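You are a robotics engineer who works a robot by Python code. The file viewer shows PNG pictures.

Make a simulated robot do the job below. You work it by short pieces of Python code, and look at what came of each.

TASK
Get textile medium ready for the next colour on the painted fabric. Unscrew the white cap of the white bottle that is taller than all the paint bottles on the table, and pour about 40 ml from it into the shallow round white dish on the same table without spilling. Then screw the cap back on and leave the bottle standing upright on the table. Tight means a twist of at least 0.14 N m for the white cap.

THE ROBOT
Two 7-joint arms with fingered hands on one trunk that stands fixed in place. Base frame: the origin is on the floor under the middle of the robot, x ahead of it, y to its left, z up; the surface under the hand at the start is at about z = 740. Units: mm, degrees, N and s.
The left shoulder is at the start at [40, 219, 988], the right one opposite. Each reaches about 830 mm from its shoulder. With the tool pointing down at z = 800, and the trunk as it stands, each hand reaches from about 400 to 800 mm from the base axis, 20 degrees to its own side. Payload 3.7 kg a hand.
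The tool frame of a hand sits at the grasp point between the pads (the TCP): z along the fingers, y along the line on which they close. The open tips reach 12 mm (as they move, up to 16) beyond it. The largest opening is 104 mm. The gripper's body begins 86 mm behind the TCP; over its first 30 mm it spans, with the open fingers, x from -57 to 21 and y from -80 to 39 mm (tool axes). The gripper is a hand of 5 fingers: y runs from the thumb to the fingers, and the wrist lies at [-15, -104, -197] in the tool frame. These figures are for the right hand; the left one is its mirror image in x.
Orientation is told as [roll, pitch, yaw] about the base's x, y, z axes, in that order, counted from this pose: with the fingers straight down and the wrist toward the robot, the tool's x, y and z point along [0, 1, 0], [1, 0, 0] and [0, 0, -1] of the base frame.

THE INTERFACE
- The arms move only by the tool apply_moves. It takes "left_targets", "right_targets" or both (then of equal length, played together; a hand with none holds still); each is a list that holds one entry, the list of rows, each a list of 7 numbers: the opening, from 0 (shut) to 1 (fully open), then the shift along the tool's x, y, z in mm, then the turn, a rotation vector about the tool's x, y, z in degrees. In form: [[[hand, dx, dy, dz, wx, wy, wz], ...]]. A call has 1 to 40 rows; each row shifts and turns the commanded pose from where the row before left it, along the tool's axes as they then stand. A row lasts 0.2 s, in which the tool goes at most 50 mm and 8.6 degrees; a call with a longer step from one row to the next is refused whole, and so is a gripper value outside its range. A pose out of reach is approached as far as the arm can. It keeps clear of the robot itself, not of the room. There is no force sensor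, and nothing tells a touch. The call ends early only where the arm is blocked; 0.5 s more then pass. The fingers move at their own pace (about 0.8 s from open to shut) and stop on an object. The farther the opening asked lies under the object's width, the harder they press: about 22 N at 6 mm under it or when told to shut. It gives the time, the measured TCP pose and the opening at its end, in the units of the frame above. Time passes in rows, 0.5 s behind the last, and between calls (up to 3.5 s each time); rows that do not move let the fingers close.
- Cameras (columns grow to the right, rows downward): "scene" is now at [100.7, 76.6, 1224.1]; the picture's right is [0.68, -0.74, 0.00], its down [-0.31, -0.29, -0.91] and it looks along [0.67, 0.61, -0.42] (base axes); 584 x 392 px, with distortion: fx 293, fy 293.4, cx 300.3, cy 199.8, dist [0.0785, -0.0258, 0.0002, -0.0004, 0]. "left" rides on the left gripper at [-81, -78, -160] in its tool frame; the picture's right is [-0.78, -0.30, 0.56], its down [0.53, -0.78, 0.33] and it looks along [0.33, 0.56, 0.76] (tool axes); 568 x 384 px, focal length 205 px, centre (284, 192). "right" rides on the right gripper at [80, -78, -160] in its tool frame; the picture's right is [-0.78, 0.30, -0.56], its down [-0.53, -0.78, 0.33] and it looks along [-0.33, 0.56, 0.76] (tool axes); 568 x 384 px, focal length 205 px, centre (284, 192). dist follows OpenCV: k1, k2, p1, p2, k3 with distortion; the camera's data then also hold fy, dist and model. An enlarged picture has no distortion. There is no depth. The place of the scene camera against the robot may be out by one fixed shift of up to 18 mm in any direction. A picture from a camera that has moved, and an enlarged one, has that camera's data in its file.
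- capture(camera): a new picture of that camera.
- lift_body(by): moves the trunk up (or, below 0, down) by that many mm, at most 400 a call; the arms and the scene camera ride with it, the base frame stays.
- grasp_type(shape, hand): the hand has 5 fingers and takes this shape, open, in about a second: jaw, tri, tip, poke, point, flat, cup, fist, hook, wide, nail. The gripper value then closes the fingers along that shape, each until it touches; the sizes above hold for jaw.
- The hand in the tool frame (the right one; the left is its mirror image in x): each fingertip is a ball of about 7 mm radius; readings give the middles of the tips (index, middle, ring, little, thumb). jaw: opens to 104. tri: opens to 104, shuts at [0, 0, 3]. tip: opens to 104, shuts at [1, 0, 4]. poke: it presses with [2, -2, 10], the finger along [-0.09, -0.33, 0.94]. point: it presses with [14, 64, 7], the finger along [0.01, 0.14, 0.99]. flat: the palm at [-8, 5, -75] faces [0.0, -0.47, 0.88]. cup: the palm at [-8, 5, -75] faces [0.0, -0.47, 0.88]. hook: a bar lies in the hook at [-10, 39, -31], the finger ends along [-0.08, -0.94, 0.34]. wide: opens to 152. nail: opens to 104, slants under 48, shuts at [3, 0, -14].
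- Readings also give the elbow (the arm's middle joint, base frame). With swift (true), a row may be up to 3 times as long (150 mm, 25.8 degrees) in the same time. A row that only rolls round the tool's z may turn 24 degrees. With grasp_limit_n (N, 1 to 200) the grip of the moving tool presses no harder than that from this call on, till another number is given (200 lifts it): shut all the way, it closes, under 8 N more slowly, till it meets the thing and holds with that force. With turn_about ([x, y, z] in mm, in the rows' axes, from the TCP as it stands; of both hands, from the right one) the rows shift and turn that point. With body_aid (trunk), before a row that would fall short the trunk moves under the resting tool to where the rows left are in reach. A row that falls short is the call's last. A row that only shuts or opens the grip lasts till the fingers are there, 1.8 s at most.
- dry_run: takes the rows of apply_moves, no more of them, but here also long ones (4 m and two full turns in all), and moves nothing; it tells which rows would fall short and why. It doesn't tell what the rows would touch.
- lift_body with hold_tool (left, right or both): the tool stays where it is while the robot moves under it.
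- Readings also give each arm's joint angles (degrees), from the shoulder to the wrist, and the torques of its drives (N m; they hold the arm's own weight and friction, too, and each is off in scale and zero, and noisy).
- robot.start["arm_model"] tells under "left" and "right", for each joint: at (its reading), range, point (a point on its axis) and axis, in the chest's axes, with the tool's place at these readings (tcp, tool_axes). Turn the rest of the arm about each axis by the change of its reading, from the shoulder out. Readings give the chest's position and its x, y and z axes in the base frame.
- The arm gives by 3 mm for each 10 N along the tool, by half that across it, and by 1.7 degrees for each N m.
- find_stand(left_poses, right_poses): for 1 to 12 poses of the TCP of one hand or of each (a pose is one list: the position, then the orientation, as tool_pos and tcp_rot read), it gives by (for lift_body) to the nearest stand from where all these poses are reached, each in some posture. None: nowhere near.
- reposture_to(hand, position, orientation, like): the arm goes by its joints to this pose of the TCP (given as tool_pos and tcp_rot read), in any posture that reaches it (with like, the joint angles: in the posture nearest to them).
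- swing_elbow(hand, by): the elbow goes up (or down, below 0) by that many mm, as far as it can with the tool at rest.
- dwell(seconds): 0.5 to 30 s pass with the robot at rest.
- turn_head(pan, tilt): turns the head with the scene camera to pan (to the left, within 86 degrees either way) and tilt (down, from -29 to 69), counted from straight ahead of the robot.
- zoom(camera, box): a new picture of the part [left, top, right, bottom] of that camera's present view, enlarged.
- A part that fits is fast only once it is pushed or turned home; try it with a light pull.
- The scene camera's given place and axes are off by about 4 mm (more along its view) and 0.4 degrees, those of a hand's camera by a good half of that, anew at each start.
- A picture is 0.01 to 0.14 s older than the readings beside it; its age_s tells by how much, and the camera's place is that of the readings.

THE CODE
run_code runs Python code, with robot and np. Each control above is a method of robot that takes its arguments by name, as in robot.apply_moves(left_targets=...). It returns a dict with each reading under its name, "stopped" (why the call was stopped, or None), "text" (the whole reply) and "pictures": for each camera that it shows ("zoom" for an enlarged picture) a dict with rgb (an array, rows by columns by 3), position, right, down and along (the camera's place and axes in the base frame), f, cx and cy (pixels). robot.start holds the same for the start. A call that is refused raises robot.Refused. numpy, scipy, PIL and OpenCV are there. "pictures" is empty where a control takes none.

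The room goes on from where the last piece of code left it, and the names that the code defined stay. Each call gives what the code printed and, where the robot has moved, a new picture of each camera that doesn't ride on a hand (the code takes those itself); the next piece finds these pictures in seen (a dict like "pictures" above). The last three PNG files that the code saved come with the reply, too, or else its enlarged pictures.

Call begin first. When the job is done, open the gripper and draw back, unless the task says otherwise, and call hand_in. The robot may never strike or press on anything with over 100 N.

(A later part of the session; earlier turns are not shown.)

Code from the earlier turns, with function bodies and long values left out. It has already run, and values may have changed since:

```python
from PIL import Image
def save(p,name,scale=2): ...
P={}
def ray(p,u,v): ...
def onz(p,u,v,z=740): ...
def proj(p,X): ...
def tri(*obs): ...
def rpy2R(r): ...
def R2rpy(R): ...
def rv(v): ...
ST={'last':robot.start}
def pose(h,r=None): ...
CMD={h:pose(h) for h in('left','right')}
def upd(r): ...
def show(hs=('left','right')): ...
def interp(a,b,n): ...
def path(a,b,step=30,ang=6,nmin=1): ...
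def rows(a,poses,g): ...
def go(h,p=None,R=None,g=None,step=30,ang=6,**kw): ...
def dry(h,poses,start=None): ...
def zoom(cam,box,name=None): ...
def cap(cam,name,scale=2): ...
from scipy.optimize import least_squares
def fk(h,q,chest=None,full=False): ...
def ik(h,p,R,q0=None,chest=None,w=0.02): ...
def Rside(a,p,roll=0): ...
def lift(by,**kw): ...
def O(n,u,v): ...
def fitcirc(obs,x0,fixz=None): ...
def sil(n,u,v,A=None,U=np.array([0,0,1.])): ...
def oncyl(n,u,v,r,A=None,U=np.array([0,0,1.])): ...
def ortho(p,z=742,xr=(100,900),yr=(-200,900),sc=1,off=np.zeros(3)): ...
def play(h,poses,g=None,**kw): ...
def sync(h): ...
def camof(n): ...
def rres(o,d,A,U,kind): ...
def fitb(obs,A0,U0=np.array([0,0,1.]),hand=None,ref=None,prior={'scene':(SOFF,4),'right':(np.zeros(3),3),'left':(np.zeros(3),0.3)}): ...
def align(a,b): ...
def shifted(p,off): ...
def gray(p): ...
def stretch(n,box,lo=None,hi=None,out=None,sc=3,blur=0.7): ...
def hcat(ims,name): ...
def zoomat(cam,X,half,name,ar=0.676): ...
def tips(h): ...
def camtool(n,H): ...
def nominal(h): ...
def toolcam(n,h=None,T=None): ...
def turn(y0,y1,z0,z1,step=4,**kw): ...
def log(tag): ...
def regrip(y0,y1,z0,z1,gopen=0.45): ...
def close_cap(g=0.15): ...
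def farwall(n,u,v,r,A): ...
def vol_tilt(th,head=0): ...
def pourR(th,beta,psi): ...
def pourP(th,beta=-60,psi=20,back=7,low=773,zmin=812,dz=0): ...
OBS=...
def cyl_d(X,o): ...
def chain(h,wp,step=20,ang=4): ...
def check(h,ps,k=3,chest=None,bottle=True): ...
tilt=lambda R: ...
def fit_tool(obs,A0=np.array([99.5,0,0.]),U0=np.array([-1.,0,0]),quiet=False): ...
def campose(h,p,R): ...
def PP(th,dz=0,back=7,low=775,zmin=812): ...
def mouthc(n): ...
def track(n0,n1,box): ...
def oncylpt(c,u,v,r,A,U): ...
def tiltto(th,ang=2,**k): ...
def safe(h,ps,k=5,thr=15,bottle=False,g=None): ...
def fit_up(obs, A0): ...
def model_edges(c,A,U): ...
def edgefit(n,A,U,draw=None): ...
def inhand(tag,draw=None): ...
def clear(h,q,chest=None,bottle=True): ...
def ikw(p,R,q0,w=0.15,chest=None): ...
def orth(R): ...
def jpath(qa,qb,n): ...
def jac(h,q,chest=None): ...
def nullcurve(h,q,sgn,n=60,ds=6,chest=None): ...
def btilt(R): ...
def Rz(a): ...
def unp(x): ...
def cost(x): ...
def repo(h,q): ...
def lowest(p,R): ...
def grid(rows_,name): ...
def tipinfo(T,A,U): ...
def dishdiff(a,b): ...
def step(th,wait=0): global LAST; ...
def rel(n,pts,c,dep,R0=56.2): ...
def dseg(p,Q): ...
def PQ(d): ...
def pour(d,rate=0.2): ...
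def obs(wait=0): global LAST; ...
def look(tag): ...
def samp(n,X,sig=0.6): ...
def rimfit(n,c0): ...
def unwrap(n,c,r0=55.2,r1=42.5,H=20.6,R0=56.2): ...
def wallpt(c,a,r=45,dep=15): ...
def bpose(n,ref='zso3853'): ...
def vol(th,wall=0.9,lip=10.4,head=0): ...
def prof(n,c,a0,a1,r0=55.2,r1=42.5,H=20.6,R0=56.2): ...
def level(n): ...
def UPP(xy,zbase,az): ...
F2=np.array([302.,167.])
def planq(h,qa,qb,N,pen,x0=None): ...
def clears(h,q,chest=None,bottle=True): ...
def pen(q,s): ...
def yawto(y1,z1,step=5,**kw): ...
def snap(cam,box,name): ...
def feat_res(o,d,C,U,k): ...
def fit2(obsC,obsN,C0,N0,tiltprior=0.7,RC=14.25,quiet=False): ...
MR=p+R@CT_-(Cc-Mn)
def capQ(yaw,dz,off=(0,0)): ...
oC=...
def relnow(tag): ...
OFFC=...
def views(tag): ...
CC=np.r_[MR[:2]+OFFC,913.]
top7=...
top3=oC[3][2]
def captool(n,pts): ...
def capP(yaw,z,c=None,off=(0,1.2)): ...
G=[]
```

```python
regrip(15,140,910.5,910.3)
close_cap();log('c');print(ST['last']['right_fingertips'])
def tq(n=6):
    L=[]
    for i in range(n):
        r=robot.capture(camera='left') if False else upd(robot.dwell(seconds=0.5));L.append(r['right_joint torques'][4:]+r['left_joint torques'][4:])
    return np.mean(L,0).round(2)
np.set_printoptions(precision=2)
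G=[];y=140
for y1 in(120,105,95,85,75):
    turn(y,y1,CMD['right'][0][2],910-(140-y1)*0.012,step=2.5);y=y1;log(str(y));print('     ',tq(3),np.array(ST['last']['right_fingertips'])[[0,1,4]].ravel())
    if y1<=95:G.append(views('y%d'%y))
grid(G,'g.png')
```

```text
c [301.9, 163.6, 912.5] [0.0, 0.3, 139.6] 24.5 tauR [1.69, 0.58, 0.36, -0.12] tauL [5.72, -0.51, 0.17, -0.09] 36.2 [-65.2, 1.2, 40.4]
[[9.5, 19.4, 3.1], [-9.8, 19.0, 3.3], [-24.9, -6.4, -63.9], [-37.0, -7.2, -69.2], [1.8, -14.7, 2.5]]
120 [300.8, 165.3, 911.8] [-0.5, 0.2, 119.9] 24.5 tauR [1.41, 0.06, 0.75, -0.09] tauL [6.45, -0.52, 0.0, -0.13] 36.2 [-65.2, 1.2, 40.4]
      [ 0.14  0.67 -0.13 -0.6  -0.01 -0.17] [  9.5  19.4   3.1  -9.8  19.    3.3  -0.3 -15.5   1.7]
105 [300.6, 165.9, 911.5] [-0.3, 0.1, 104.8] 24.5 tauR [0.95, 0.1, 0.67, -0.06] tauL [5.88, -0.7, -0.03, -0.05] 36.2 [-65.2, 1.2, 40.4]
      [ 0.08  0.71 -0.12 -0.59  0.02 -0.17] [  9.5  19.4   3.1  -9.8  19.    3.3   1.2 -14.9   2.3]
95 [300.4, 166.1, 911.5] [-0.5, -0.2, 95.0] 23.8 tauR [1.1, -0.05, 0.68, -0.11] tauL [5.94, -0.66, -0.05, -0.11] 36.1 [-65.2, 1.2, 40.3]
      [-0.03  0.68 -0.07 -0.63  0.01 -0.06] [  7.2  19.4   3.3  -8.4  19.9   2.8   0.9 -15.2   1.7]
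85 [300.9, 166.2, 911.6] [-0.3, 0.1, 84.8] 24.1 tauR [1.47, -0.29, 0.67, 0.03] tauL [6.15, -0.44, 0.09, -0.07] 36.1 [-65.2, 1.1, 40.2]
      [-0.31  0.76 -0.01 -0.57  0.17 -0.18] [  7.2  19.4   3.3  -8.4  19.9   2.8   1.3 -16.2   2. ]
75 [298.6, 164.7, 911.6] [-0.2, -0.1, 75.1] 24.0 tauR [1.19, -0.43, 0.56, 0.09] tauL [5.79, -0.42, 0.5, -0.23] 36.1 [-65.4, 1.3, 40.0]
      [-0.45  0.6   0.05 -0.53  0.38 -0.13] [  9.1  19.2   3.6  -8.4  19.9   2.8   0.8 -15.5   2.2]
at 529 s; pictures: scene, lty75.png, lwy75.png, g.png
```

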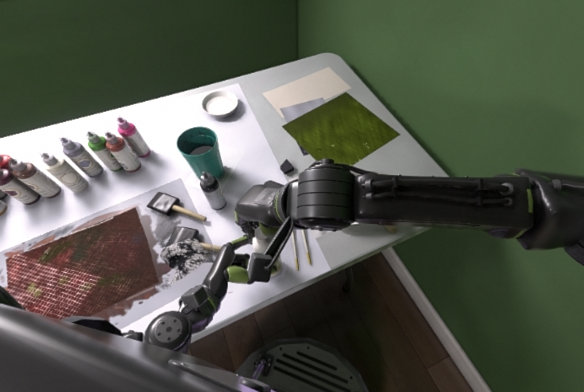

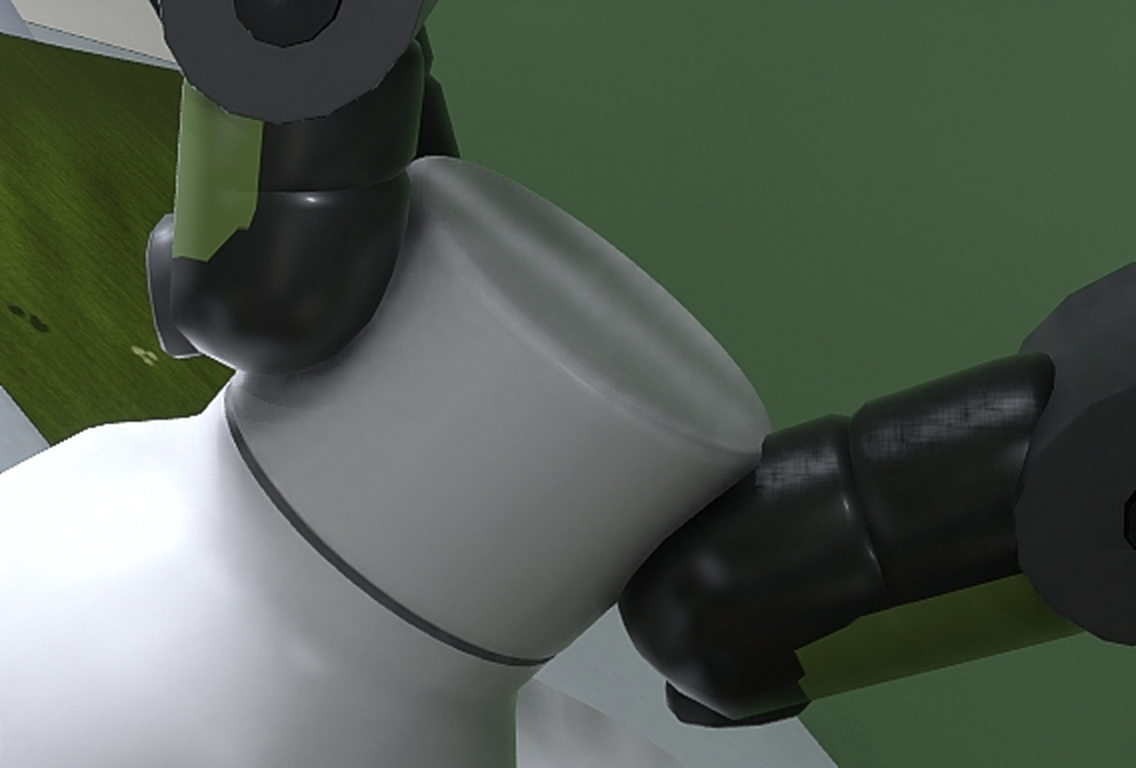

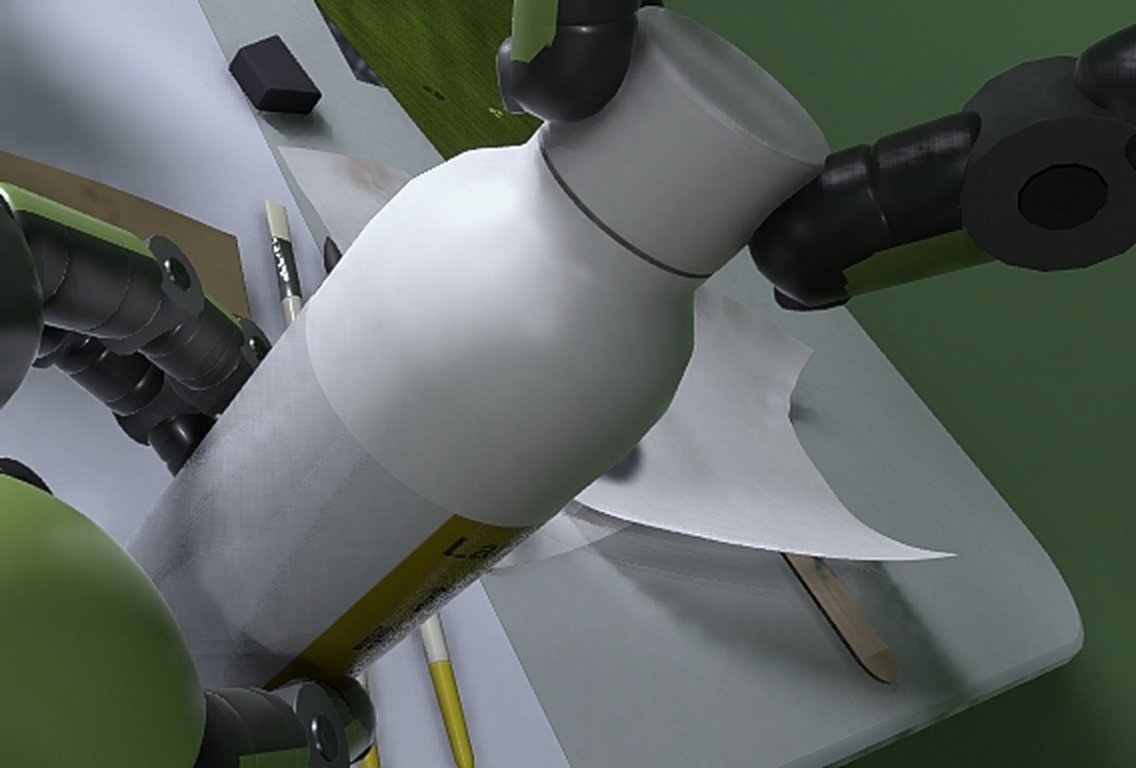

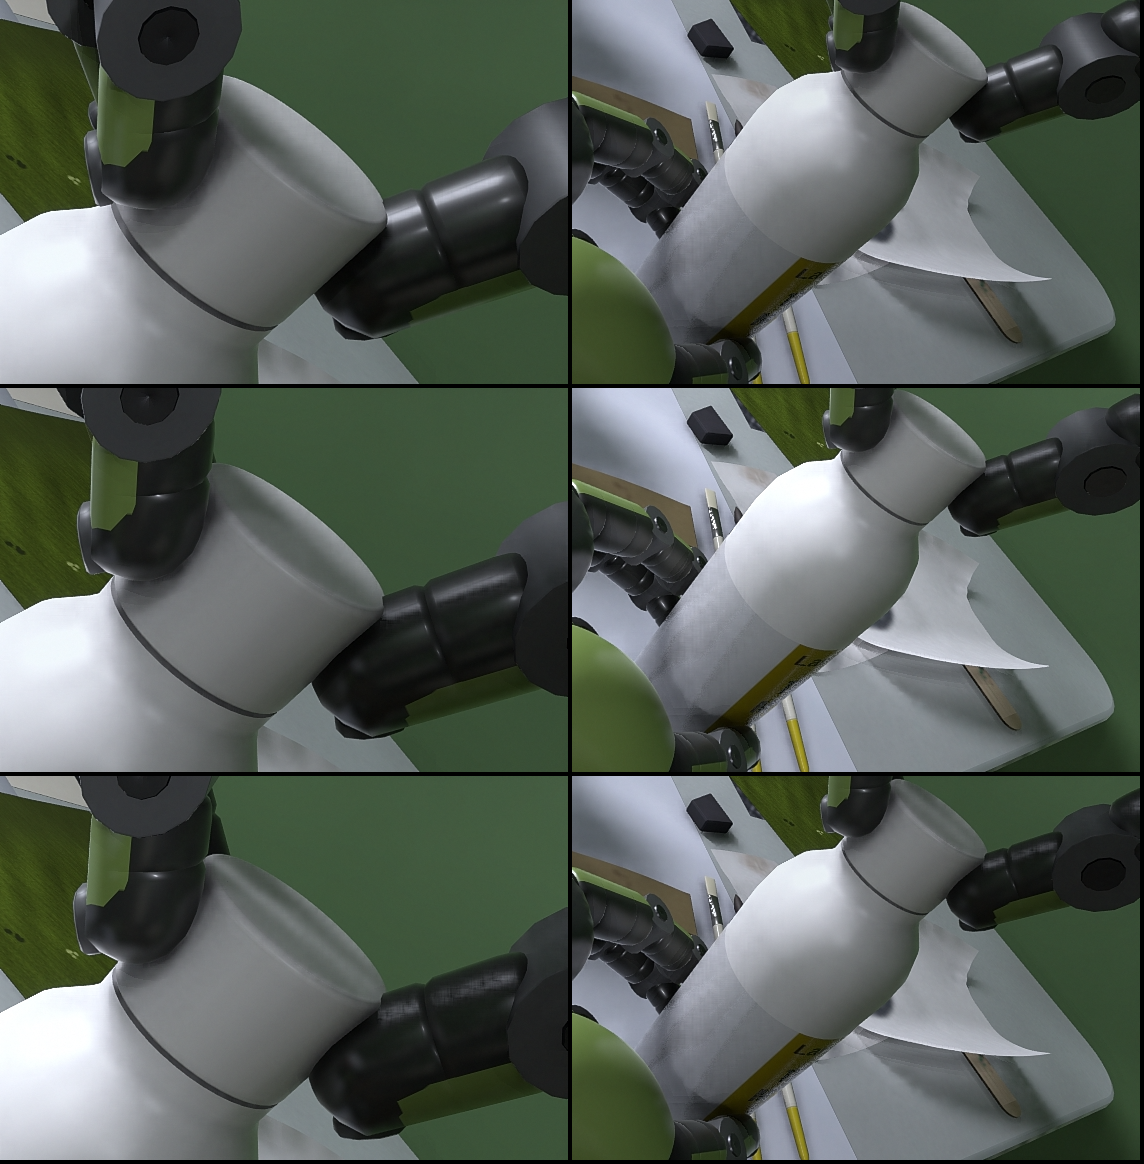

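```python
G=[]
for y1 in(69,63,57):
    turn(y,y1,CMD['right'][0][2],909.2,step=2);y=y1;log(str(y));t_=tq(4);print('     ',t_,np.array(ST['last']['right_fingertips'])[[0,1,4]].ravel())
    G.append(views('y%d'%y))
    if t_[2]>0.25:break
grid(G,'g.png')
```

```text
69 [300.0, 165.8, 911.8] [-0.2, -0.1, 69.1] 24.1 tauR [1.31, -0.51, 0.47, 0.07] tauL [5.55, -0.5, 0.25, -0.11] 36.3 [-65.2, 1.2, 40.0]
      [-0.56  0.45  0.07 -0.51  0.23 -0.05] [  9.1  19.2   3.6  -9.6  20.6   3.1   0.  -14.9   2.2]
63 [299.3, 165.8, 912.2] [-0.1, 0.0, 63.2] 22.6 tauR [1.65, -0.67, 0.25, 0.07] tauL [5.39, -0.48, 0.37, -0.05] 36.3 [-65.2, 1.1, 40.0]
      [-0.64  0.32  0.06 -0.48  0.31 -0.09] [  7.9  17.7   2.7  -9.6  20.6   3.1   2.4 -14.5   2.5]
57 [298.6, 166.5, 911.9] [-0.2, -0.2, 57.2] 23.3 tauR [0.93, -0.57, -0.05, 0.07] tauL [5.35, -0.53, 0.42, -0.05] 36.7 [-65.2, 1.2, 40.0]
      [-0.65  0.    0.03 -0.45  0.4  -0.13] [  7.9  17.7   2.7  -9.5  20.2   3.2  -0.3 -14.6   2.4]
at 538 s; pictures: scene, lty57.png, lwy57.png, g.png
```

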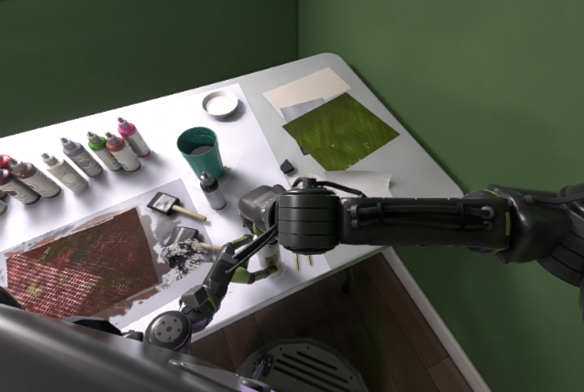

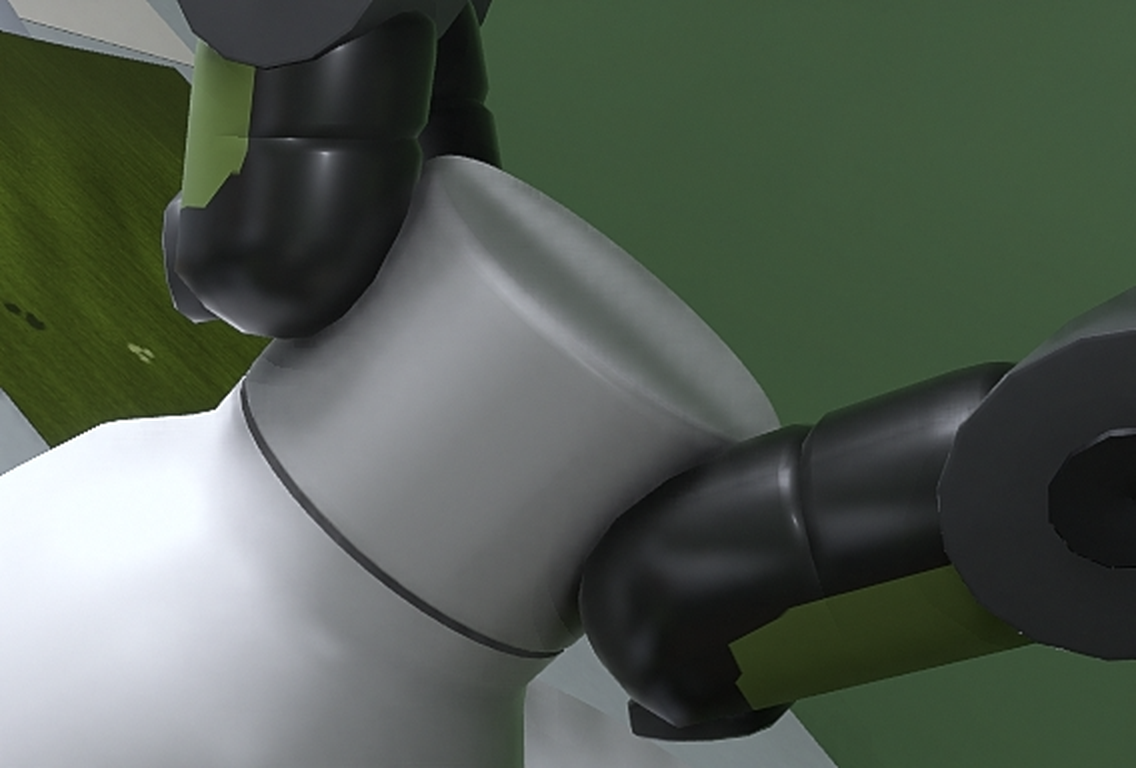

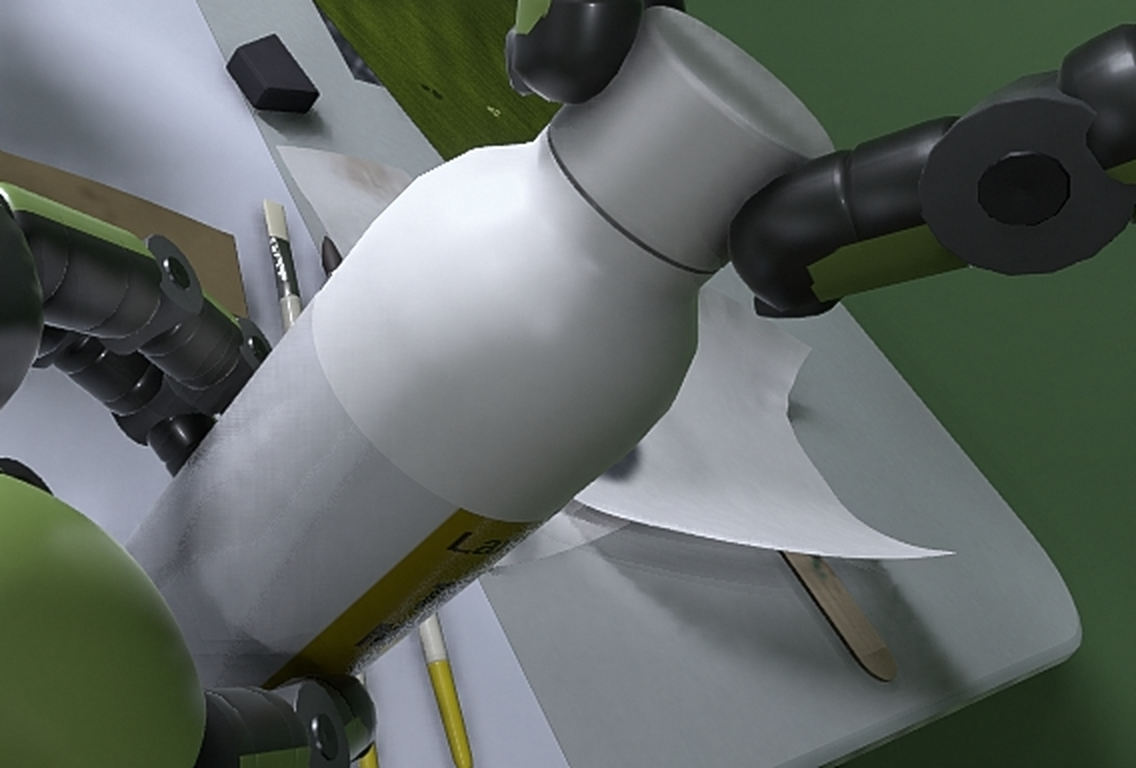

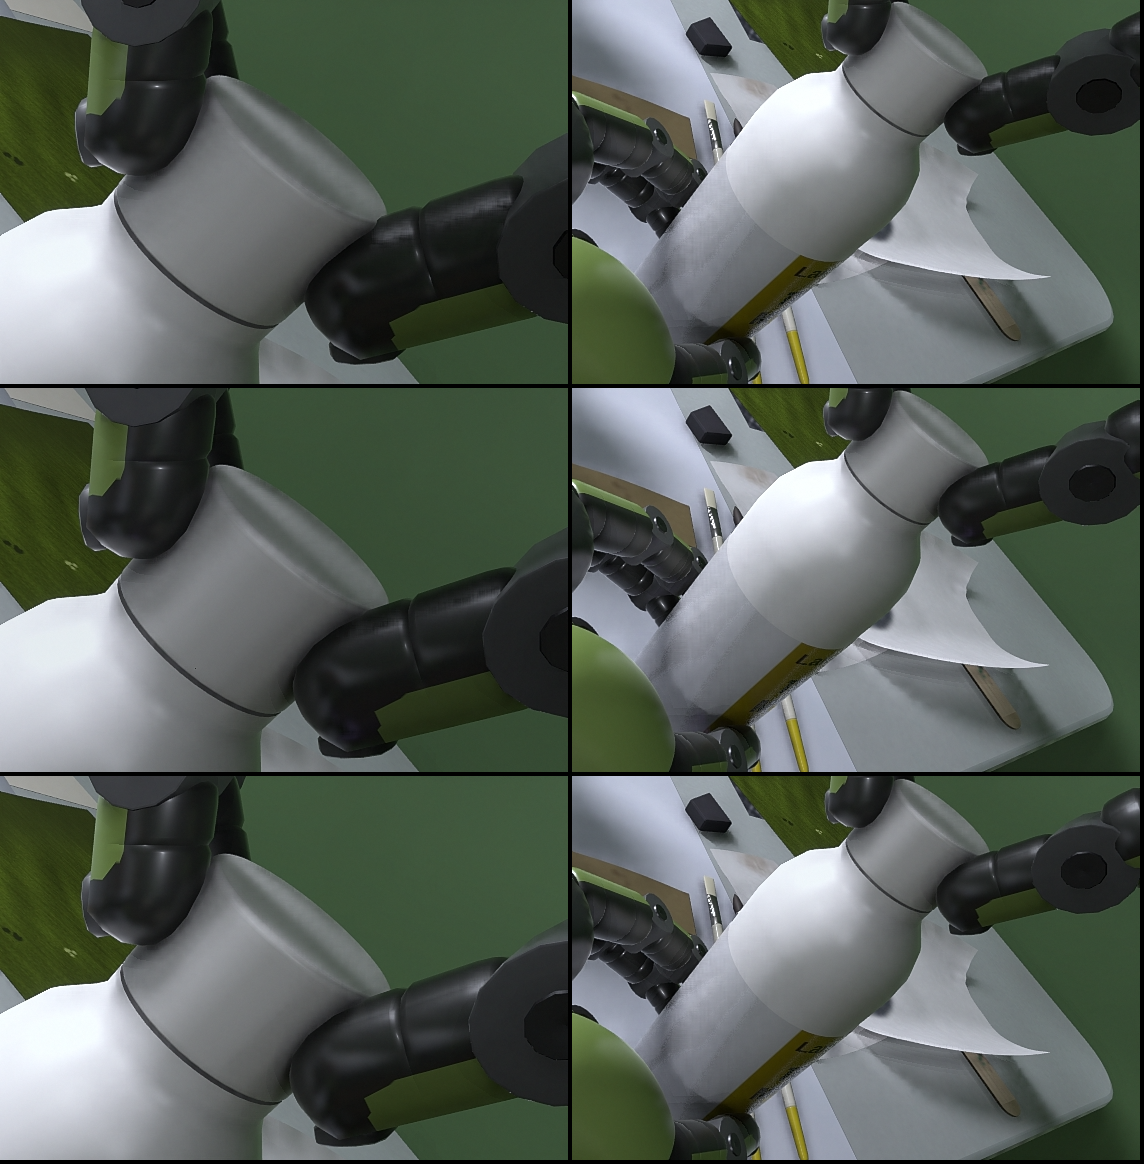

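```python
def tavg(n=14):
    L=[]
    for i in range(n):
        r=upd(robot.dwell(seconds=0.5));L.append(r['right_joint torques']+r['left_joint torques'])
    L=np.array(L);return L.mean(0),L.std(0)
def wrench(h,dt,sd,X):
    q=ST['last'][h+'_joint angles'];p,R,pts,ax=fk(h,q,None,True)
    J=np.array([np.r_[np.cross(a,(X-x)/1000),a] for a,x in zip(ax,pts)]);W=1/sd
    A=J*W[:,None];w=np.linalg.lstsq(A,dt*W,rcond=None)[0];return w,np.sqrt(np.diag(np.linalg.inv(A.T@A)))
turn(57,51,909.2,909.2,step=2);y=51
T1,S1=tavg()
play('right',[CMD['right']]*4,g=[0.22,0.3,0.38,0.45])
T0,S0=tavg()
print(T1,'\n',T0,'\n',T1-T0,'\n',S1)
sd=np.sqrt((S0**2+S1**2)/14);X=np.r_[301,167,908.]
print('right',wrench('right',(T1-T0)[:7],sd[:7],X));print('left',wrench('left',(T1-T0)[7:],sd[7:],X))
G=[views('rel')];grid(G,'g.png')
```

```text
[10.14 -1.69  6.91  1.16 -0.75 -0.15  0.08 -3.02  3.39  1.98  4.04 -0.33  0.56 -0.15] 
 [10.01 -3.09  7.23  2.31 -0.58  0.34 -0.11 -1.64  3.49  2.38  5.08 -0.48  0.38 -0.18] 
 [ 0.13  1.4  -0.32 -1.15 -0.17 -0.49  0.19 -1.38 -0.1  -0.4  -1.04  0.16  0.18  0.03] 
 [0.1  0.17 0.09 0.1  0.02 0.02 0.02 0.13 0.19 0.16 0.13 0.03 0.05 0.02]
right (array([ 1.92, -0.79, -1.68,  0.1 ,  0.06, -0.25]), array([0.09, 0.18, 0.08, 0.04, 0.02, 0.02]))
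left (array([-2.8 ,  0.52, -1.78, -0.02,  0.01,  0.33]), array([0.29, 0.26, 0.32, 0.04, 0.1 , 0.05]))
at 555 s; pictures: scene, ltrel.png, lwrel.png, g.png
```

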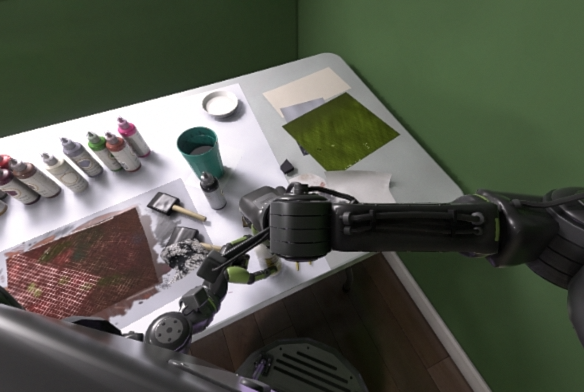

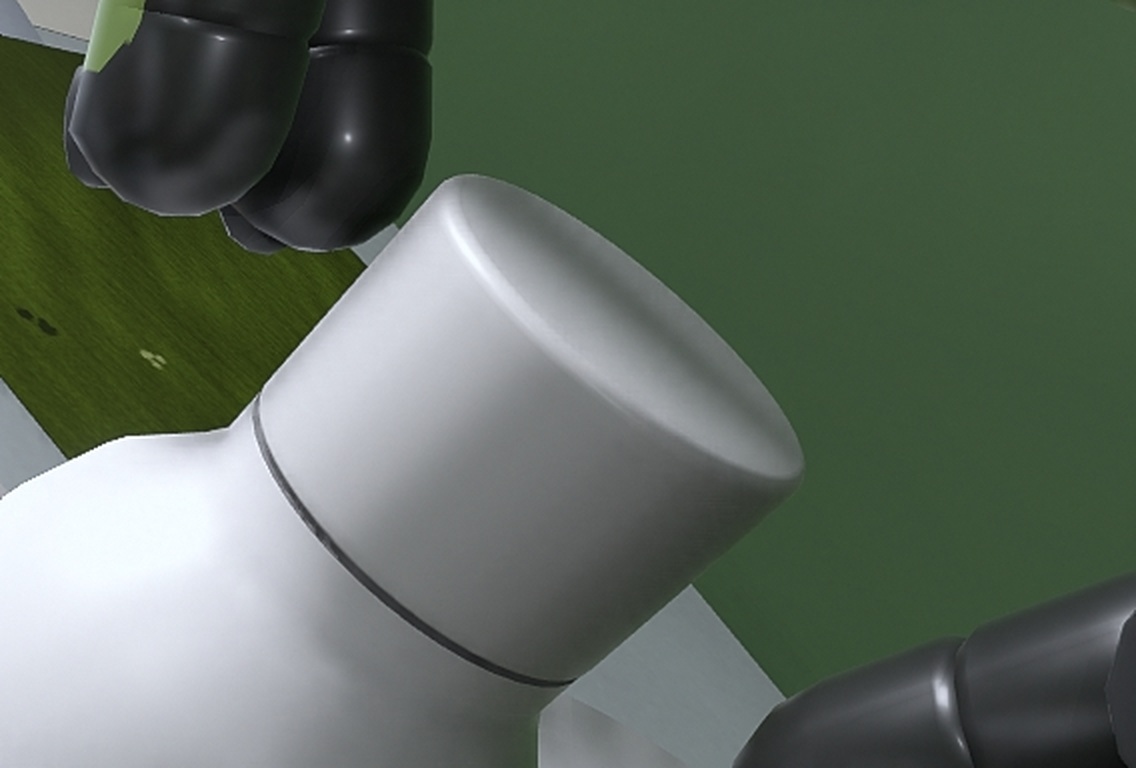

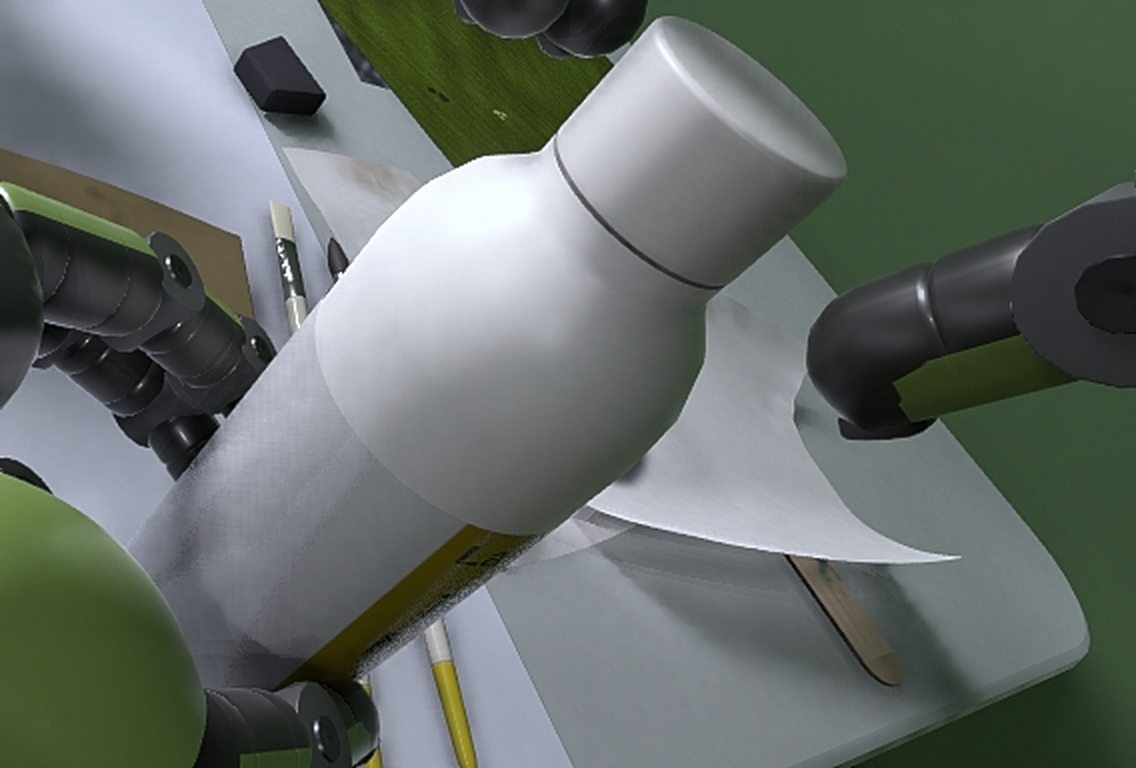

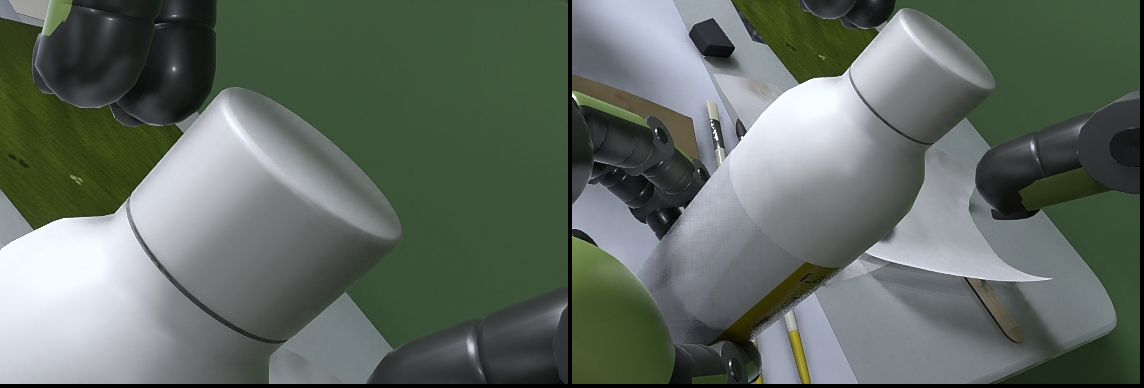

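```python
np.set_printoptions(precision=1)
play('right',chain('right',[capP(55,950),capP(60,1000),(np.array([400,60,1060.]),rpy2R([0,0,55])),(np.array([450,-20,1090.]),rpy2R([0,0,45]))],20,4))
show(['right']);print(list(P.keys())[:90])
st=robot.start['pictures'];print(st.keys())
Image.fromarray(st['scene']['rgb'].astype(np.uint8)).resize((1168,784),Image.LANCZOS).save('start.png')
print({k:robot.start[k] for k in robot.start if k.endswith('tool_pos') or k.endswith('rot') or 'angles' in k or 'chest pos' in k or 'head' in k})
```

```text
t 559.8 stopped None chest [1.2, 1.2, 1213.6]
right [ 447.   -21.3 1093.3] [-0.1, -0.1, 44.7] w 46.5 err [-3.  -1.3  3.3] [-0.  -0.1 -0.3] 
   q [86.5, 33.6, -70.8, 113.6, 73.2, -76.3, 34.8] elbow [315.4, -381.4, 1206.0] 
   tau [12.07, -0.99, 7.48, 0.01, -0.37, 0.6, -0.1]
['s0', 'l0', 'r0', 'zb0', 'zd0', 's1', 's4', 's2', 's3', 's5', 'l1', 'lb1', 'ld1', 'l2', 'lb2', 'ld2', 'l3', 'lb3', 'ld3', 'lp3', 'l4', 'zs4', 'zs5', 'l5', 'zs6', 'l6', 'zs7', 'l7', 'l8', 'lz8', 'lz9', 'lz10', 'zs8', 'lz11', 'zs9', 's6', 'lz12', 'zs10', 'r1', 'rz1', 'zs11', 'lz13', 'rz2', 'zs12', 'lz14', 'zs13', 'lz15', 'rz3', 'l9', 'lz16', 'zs14', 'zs15', 'lz17', 'lz18', 'lz19', 'zs16', 'rc1', 'rc2', 'lz20', 'lz21', 'rc3', 'lz22', 'lz23', 'rc4', 'lw0', 'lz24', 'lw1', 'lz25_105', 'lz25_135', 'lz25_165', 'lz26', 'lz27_55', 'lz27_95', 'lz28', 'lz29', 'lz30', 'lz31', 'rc5', 'rc6', 'rc7', 'ln0', 'ln1', 'lw2', 'ln2', 'ln3', 'l10', 'lw3', 'l11', 'zs17', 'r2']
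dict_keys(['scene', 'right', 'left'])
{'left_tool_pos': [353.0, 414.4, 1043.2], 'left_tcp_rot': [-0.2, -0.1, -0.1], 'left_joint angles': [27.3, 113.3, 6.9, 108.7, 110.9, -79.6, 20.2], 'right_tool_pos': [424.8, 2.5, 1080.0], 'right_tcp_rot': [-0.1, 0.0, -0.1], 'right_joint angles': [130.0, 16.7, -82.5, 92.2, -86.7, 98.2, -104.0], 'chest position': [2.1, 1.4, 988.0], 'head pan, tilt': [42.7, 24.9]}
at 560 s; pictures: scene, start.png
```

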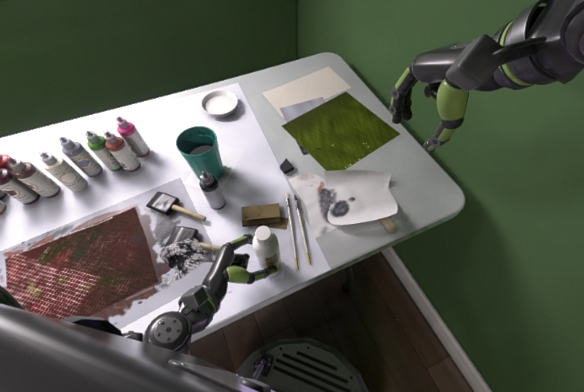

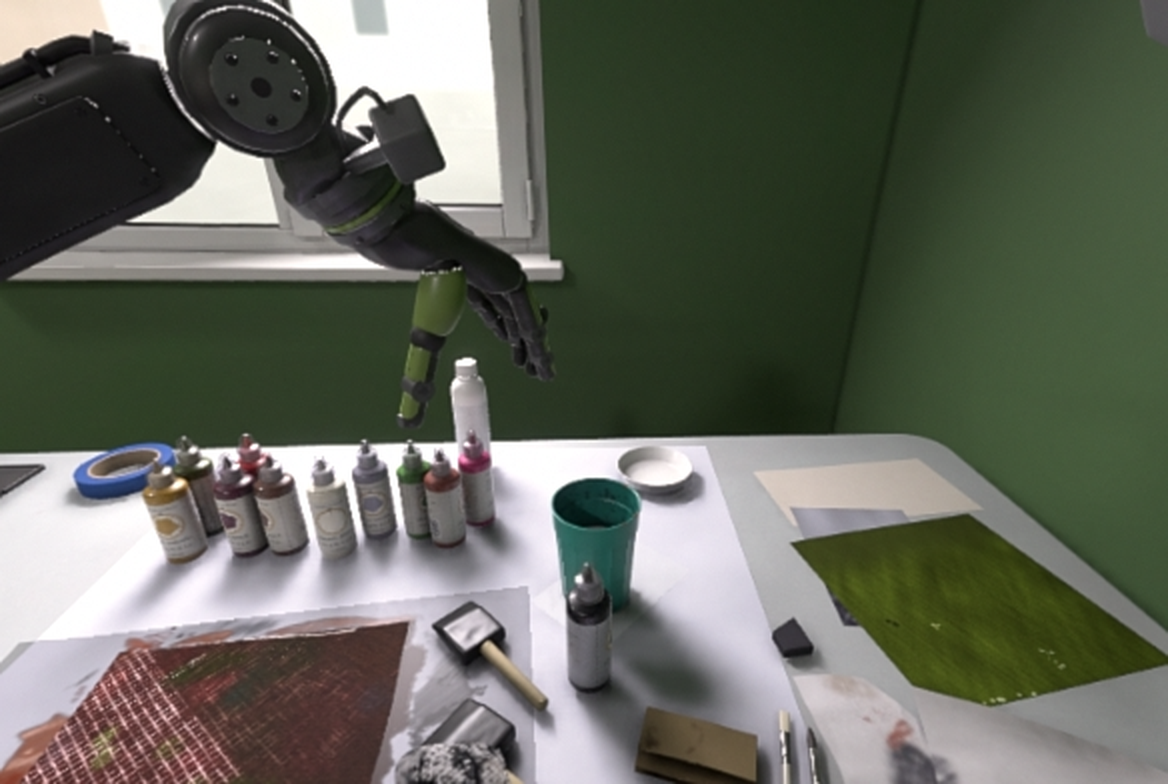

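```python
pl,Rl=CMD['left']
play('left',[(pl+[0,0,0.7],Rl),(pl+[0,0,1.4],Rl)])
play('left',[CMD['left']]*9,g=[0.36,0.41,0.45,0.49,0.54,0.6,0.67,0.74,0.8])
upd(robot.dwell(seconds=1));show(['left']);print(ST['last']['left_fingertips'])
zoomat('scene',np.r_[F2-[11,-3.5],810],55,'zs_rel')
pl,Rl=CMD['left']
back=chain('left',[(pl-Rl[:,2]*55+[0,0,3],Rl),(pl-Rl[:,2]*80+[0,0,15],Rl)],8,3)
print(dry('left',back)[:400]);check('left',back,3,bottle=False)
```

```text
t 564.8 stopped None chest [1.3, 1.3, 1213.6]
left [299.1 168.7 805.1] [-65.2, 1.2, 40.3] w 83.3 err [-0.7  0.6  0.7] [-0.1  0.   0. ] 
   q [-40.5, 35.2, -22.1, 119.4, 102.3, 24.3, -7.6] elbow [-116.6, 397.3, 1001.9] 
   tau [-1.51, 3.17, 2.27, 5.51, -0.61, 0.3, -0.07]
[[-9.3, 48.5, 4.1], [9.0, 49.1, 4.4], [25.0, -7.3, -54.3], [36.6, -8.3, -61.3], [0.2, -49.2, 3.5]]
every row is in reach
left fingertips at the last pose, as now bent (base frame): [[295.0, 249.0, 858.0], [290.0, 256.0, 842.0], [209.0, 266.0, 853.0], [201.0, 273.0, 846.0], [217.0, 190.0, 852.0]]
[295.8 172.9 807.6] [-41.6  36.1 -21.1 119.8 101.2  24.   -5.7] 0.0 [-118.1  399.9 1007.6] (108, 'fing', 'black')
[283.8 187.3 817.4] [-45.8  38.8 -18.5 122.   98.2  24.3  -1.1] 0.0 [-126.   412.5 1026. ] (107, 'fing', 'black')
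[271.9 201.7 827.2] [-50.3  41.7 -15.8 124.   94.7  25.2   4.3] 0.0 [-131.6  425.8 1046.3] (108, 'fing', 'black')
[260.6 215.2 841.7] [-55.5  45.  -12.5 126.7  92.4  26.6   8.7] 0.0 [-135.5  439.9 1069.9] (111, 'fing', 'black')
[253.4 223.9 853. ] [-59.6  47.2  -9.8 128.6  91.1  27.8  11.4] 0.0 [-137.1  449.2 1087.5] (113, 'fing', 'black')
at 565 s; pictures: scene, zs_rel.png
```

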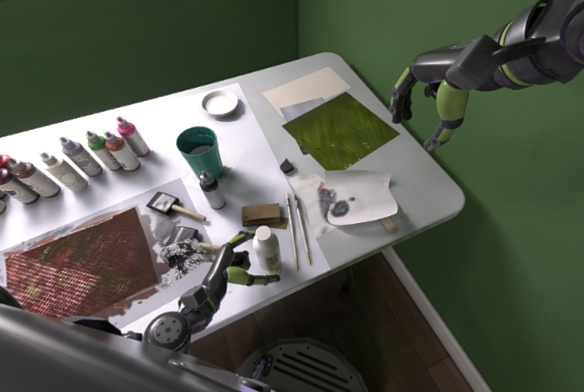

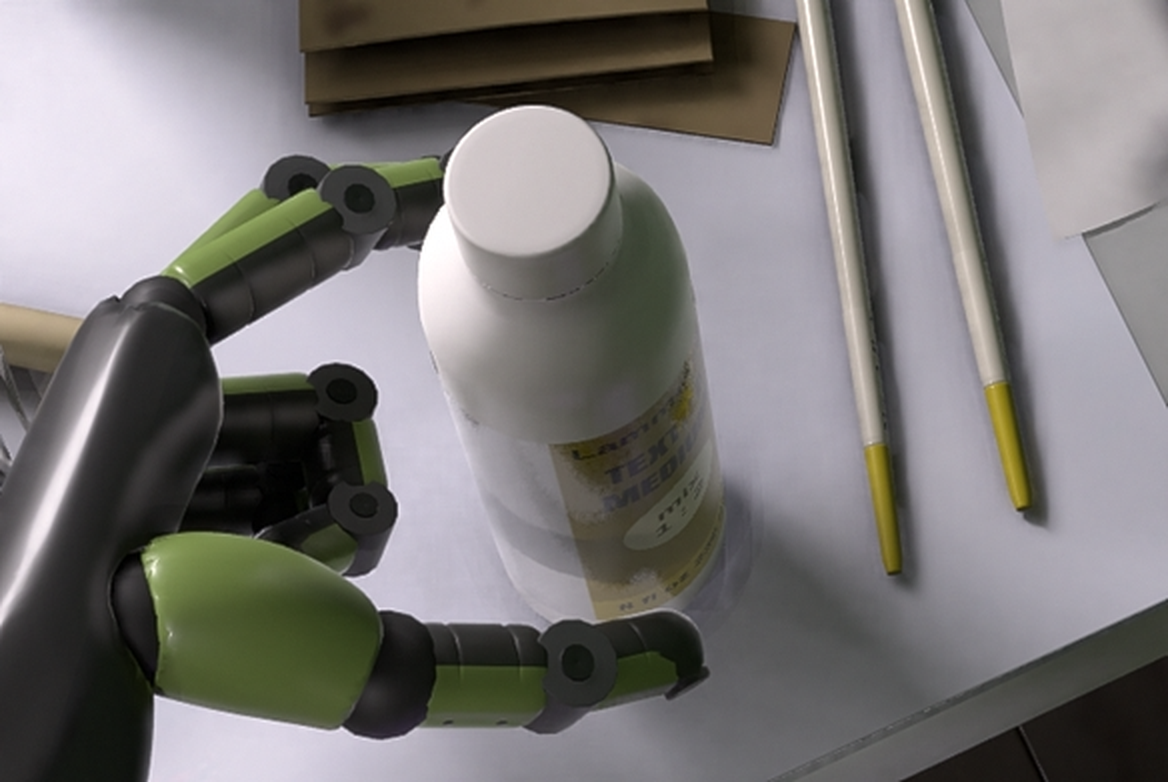

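```python
play('left',back);show(['left'])
OBS.append(('medium',302,167,25,916))
qa=np.array(ST['last']['left_joint angles'])
qb,e1,e2=ik('left',np.array([330,430,1060.]),Rside(-15,30),[-10,95,-10,125,110,-10,20]);print(qb,e1,e2)
def clears2(q):
    p,R,pts,ax=fk('left',q,None,True);S=[(pts[5],52),(pts[6],48),(p+R@[20,-25,-105],42),(p+R@[0,50,0],15),(p+R@[0,-50,0],15),(p+R@[25,35,-45],35)]
    return np.array([min(cyl_d(X,o)-r for o in OBS) for X,r in S])
print(clears2(qa))
def pen(q,s):
    p,R,pts,ax=fk('left',q,None,True)
    return [max(0,p[1]-500)*.3,max(0,250-p[0])*.3,max(0,853+250*s-p[2])*.2]+list(np.maximum(0,45+60*min(1,3*s)-clears2(q))*.3)
QW=planq('left',qa,qb,3,pen)
for i in range(3):
    for t in(0.1,0.2,0.4,0.7,1):print(clears2(QW[i]+(QW[i+1]-QW[i])*t).min().round(),end=' ')
```

```text
t 567.5 stopped None chest [1.0, 1.7, 1213.6]
left [252.2 223.5 853.4] [-65.2, 1.2, 40.3] w 83.3 err [-1.2 -0.4  0.4] [-0.1  0.   0. ] 
   q [-59.9, 46.6, -9.4, 129.1, 91.5, 27.5, 10.5] elbow [-138.4, 446.2, 1087.5] 
   tau [-2.36, 3.0, 2.69, 5.07, -0.57, 0.5, -0.08]
[ 19.3 127.2 -74.1 142.  139.6  48.1  41.7] 21.98939246556964 7.810619651451446
[203.  158.3 113.1  49.7  50.   70.7]
0 [-57.7  63.2 -19.5 129.8  91.   46.   13.7] [252.  236.3 870.2] 6 [ -75.   499.3 1119.2] (29, 'bottle', 'medium')
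0 [-55.4  80.4 -29.9 130.4  90.6  65.1  16.9] [248.3 265.7 894.1] 13 [  -1.1  530.2 1164.7] (57, 'bottle', 'medium')
0 [-53.2  97.  -40.  131.1  90.1  83.6  20.1] [249.3 305.9 932.5] 21 [  70.8  535.4 1217.9] (95, 'bottle', 'black')
1 [-38.7 103.7 -44.4 131.1  97.7  80.6  23.4] [305.8 329.8 960.3] 25 [  90.6  530.5 1253.8] (43, 'bottle', 'black')
1 [-23.9 110.6 -49.  131.1 105.6  77.5  26.8] [ 356.9  363.8 1007.4] 30 [  92.3  521.1 1298.6] (62, 'bottle', 'black')
1 [ -9.4 117.3 -53.4 131.1 113.2  74.5  30.1] [ 392.6  405.1 1070.5] 34 [  74.1  508.1 1342.3] (132, 'bottle', 'black')
2 [  0.1 120.6 -60.2 134.7 121.9  65.8  33.9] [ 382.6  425.3 1065.4] 24 [  50.6  500.8 1361.1] (126, 'bottle', 'cup')
2 [  9.9 123.9 -67.3 138.4 130.9  56.8  37.9] [ 363.1  441.7 1059.3] 12 [  20.8  492.4 1375.4] (127, 'bottle', 'cup')
2 [ 19.3 127.2 -74.1 142.  139.6  48.1  41.7] [ 338.4  448.9 1052.6] 3 [ -12.4  483.2 1383. ] (127, 'bottle', 'black')
51.0 52.0 59.0 77.0 103.0 96.0 92.0 95.0 109.0 152.0 154.0 155.0 159.0 167.0 176.0
at 568 s; pictures: scene
```

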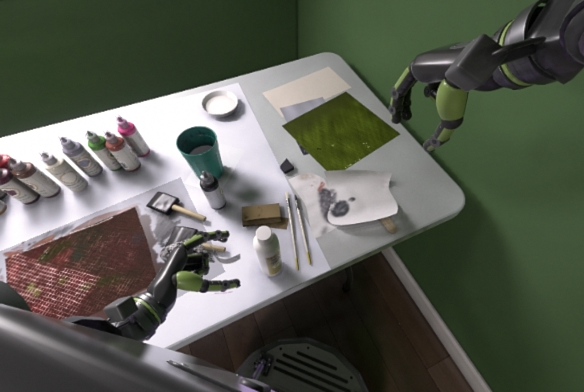

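```python
for qb in([-50,75,-10,125,90,20,10],[-45,85,-10,120,90,15,15],[-55,80,-5,120,90,20,10]):
    qb=np.array(qb,float);print(qb)
    for t in(0.1,0.25,0.5,0.75,1):
        q=qa+(qb-qa)*t;p,R,pts,ax=fk('left',q,None,True);print('  ',p,R2rpy(R).round(),pts[3],pts[5],clears2(q).min().round())
```

```text
[-50.  75. -10. 125.  90.  20.  10.]
   [257.4 222.6 854.7] [-64.  -0.  37.] [-127.9  457.9 1089.9] [ 62.3 305.1 926.8] 46.0
   [263.3 221.9 854.2] [-62.  -2.  33.] [-109.2  472.8 1095.4] [ 74.6 316.2 928.5] 42.0
   [273.3 222.9 853.6] [-58.  -6.  25.] [ -77.1  494.3 1107.9] [ 96.5 334.2 933.6] 39.0
   [283.7 226.9 853.4] [-54.  -8.  18.] [ -44.5  511.7 1124.4] [120.  351.3 941.7] 39.0
   [294.9 233.8 854.2] [-48. -11.  10.] [ -12.1  524.6 1144.6] [144.7 367.  952.9] 40.0
[-45.  85. -10. 120.  90.  15.  15.]
   [259.  223.5 852.5] [-64.  -0.  36.] [-123.2  461.5 1090.6] [ 65.6 308.9 925.8] 46.0
   [267.7 225.3 849.1] [-61.  -3.  30.] [ -97.2  480.8 1098.5] [ 83.5 325.7 926.9] 44.0
   [283.7 234.2 844.8] [-55.  -6.  21.] [ -52.8  507.  1117.9] [116.7 353.3 934.1] 42.0
   [302.7 250.  843.6] [-48.  -8.  12.] [  -8.9  525.2 1144.9] [153.2 379.3 948.5] 35.0
   [325.6 271.9 847.6] [-40.  -9.   3.] [  32.7  534.8 1178.7] [191.9 402.3 970.7] 2.0
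[-55.  80.  -5. 120.  90.  20.  10.]
   [255.8 227.4 850.6] [-63.  -1.  37.] [-127.1  459.9 1092.5] [ 61.5 309.2 925.5] 51.0
   [260.4 233.9 844.7] [-60.  -3.  32.] [-106.7  477.1 1101.8] [ 73.4 326.3 925.8] 53.0
   [270.5 247.4 836.8] [-54.  -6.  24.] [ -70.7  501.3 1120. ] [ 96.9 353.6 929.6] 57.0
   [284.3 263.2 831.8] [-47.  -9.  16.] [ -32.9  519.5 1141.4] [124.6 378.7 937.8] 49.0
   [302.  280.2 830.6] [-40. -11.   8.] [   5.6  531.1 1165.7] [156.  400.2 950.4] 23.0
at 568 s; pictures: none, as the robot has not moved
```

```python
qb=np.array([25,85,-25,100,125,-25,25.])
def pen(q,s):
    p,R,pts,ax=fk('left',q,None,True)
    return [max(0,p[1]-500)*.3,max(0,240-p[0])*.3,max(0,853+220*s-p[2])*.1]+list(np.maximum(0,50+45*min(1,3*s)-clears2(q))*.6)
import io,contextlib
with contextlib.redirect_stdout(io.StringIO()): QW=planq('left',qa,qb,4,pen)
for i in range(4):
    for t in(0.15,0.4,0.7,1):
        q=QW[i]+(QW[i+1]-QW[i])*t;p,R,pts,ax=fk('left',q,None,True);print(i,q,p,pts[3],clears2(q).min().round())
```

```text
0 [-59.8  49.4 -10.1 128.1  89.2  30.7   8. ] [254.  232.6 851.8] [-130.2  457.6 1092.5] 54.0
0 [-59.7  54.  -11.2 126.4  85.5  36.    4. ] [256.1 247.  849.5] [-113.   473.5 1102.1] 61.0
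0 [-59.6  59.6 -12.6 124.4  80.9  42.4  -0.9] [259.9 262.9 851.3] [ -91.1  490.5 1114.6] 71.0
0 [-59.4  65.2 -14.  122.4  76.4  48.8  -5.9] [264.4 276.4 857.7] [ -67.9  504.9 1127.9] 82.0
1 [-50.1  68.3 -14.5 122.4  78.3  46.5  -3.6] [317.3 273.  889.6] [ -40.4  512.  1121.6] 48.0
1 [-34.6  73.6 -15.4 122.3  81.5  42.7   0.2] [393.3 269.1 960.1] [   2.9  521.8 1125.6] 69.0
1 [-15.9  79.9 -16.4 122.2  85.4  38.2   4.8] [ 458.4  267.6 1067.8] [  42.4  530.3 1150.3] 137.0
1 [  2.8  86.2 -17.4 122.1  89.2  33.7   9.3] [ 488.7  269.7 1191.8] [  61.2  535.2 1188.4] 214.0
2 [  4.9  85.2 -19.5 120.1  91.9  29.7  10.7] [ 501.   280.6 1174.3] [  62.5  534.6 1183. ] 209.0
2 [  8.5  83.5 -22.9 116.7  96.4  23.1  13.1] [ 517.5  296.2 1144.6] [  65.5  533.4 1174.2] 201.0
2 [ 12.8  81.5 -27.  112.7 101.8  15.   16. ] [ 531.6  309.8 1109.5] [  70.6  531.5 1164.1] 191.0
2 [ 17.1  79.5 -31.1 108.7 107.1   7.   18.9] [ 540.2  317.2 1076.6] [  77.2  529.1 1154.7] 175.0
3 [ 18.3  80.3 -30.2 107.4 109.8   2.2  19.8] [ 542.1  325.3 1079.7] [  77.1  530.1 1160. ] 181.0
3 [ 20.3  81.7 -28.6 105.2 114.3  -5.8  21.3] [ 542.3  337.6 1088. ] [  76.5  531.6 1168.8] 190.0
3 [ 22.6  83.4 -26.8 102.6 119.6 -15.4  23.2] [ 538.   349.8 1102.9] [  74.9  533.1 1179.3] 205.0
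3 [ 25.  85. -25. 100. 125. -25.  25.] [ 528.7  359.  1123.2] [  72.5  534.3 1189.6] 219.0
at 568 s; pictures: none, as the robot has not moved
```

```python
W=[qa,QW[1],np.array([-48,72,-15,123,78,60,-4.]),np.array([-15.9,79.9,-16.4,122.2,85.4,42,4.8])]
m=[]
for a,b in zip(W[:-1],W[1:]):
    for t in np.linspace(0.1,1,10):
        q=a+(b-a)*t;m.append(clears2(q).min())
    print(fk('left',b)[0],np.array(m[-10:]).round())
if min(m)>40:
    for b in W[1:]:
        r=repo('left',b)
        if np.abs(np.array(r['left_joint angles'])-b).max()>14: print('deviation');break
show()
```

```text
[264.4 276.4 857.7] [52. 55. 58. 61. 64. 67. 71. 75. 79. 82.]
[341.  293.6 947. ] [76. 72. 68. 65. 64. 64. 66. 68. 70. 72.]
[ 458.8  273.  1081.4] [ 72.  75.  81.  87.  95. 106. 118. 123. 130. 140.]
want [-59.4  65.2 -14.  122.4  76.4  48.8  -5.9] 
 got [-55.9  68.8 -19.9 122.1  78.9  53.   -6.9] t 568.9 None [0.0, 0.3, 1216.7] err [-1.   0.2 -0. ] tilt 42.85799792609184
want [-48.  72. -15. 123.  78.  60.  -4.] 
 got [-49.9  72.  -13.1 124.   77.9  59.7  -4.3] t 570.0 None [0.8, 2.3, 1214.7] err [-1.2 -0.6  0.2] tilt 53.50186858279236
want [-15.9  79.9 -16.4 122.2  85.4  42.    4.8] 
 got [-16.1  80.7 -16.4 122.6  85.9  42.4   4.7] t 571.7 None [2.2, 1.3, 1215.3] err [ 0.6 -0.4  0.1] tilt 60.984384559772664
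t 571.7 stopped None chest [2.2, 1.3, 1215.3]
left [ 459.2  273.2 1082.5] [-58.4, -59.6, 23.6] w 83.4 err [ 0.6 -0.4  0.1] [-0.   0.2 -0.3] 
   q [-16.1, 80.7, -16.4, 122.6, 85.9, 42.4, 4.7] elbow [39.4, 531.7, 1156.8] 
   tau [6.22, 9.36, 6.1, 2.12, -0.44, 1.14, -0.1]
right [ 447.5  -20.6 1091.8] [-0.1, 0.0, 44.7] w 46.5 err [-2.5 -0.6  1.8] [-0.1 -0.1 -0.3] 
   q [86.4, 33.6, -70.9, 113.9, 72.9, -76.2, 35.0] elbow [314.0, -379.2, 1205.5] 
   tau [12.13, -0.08, 7.71, -0.12, -0.33, 0.6, -0.1]
at 572 s; pictures: scene
```

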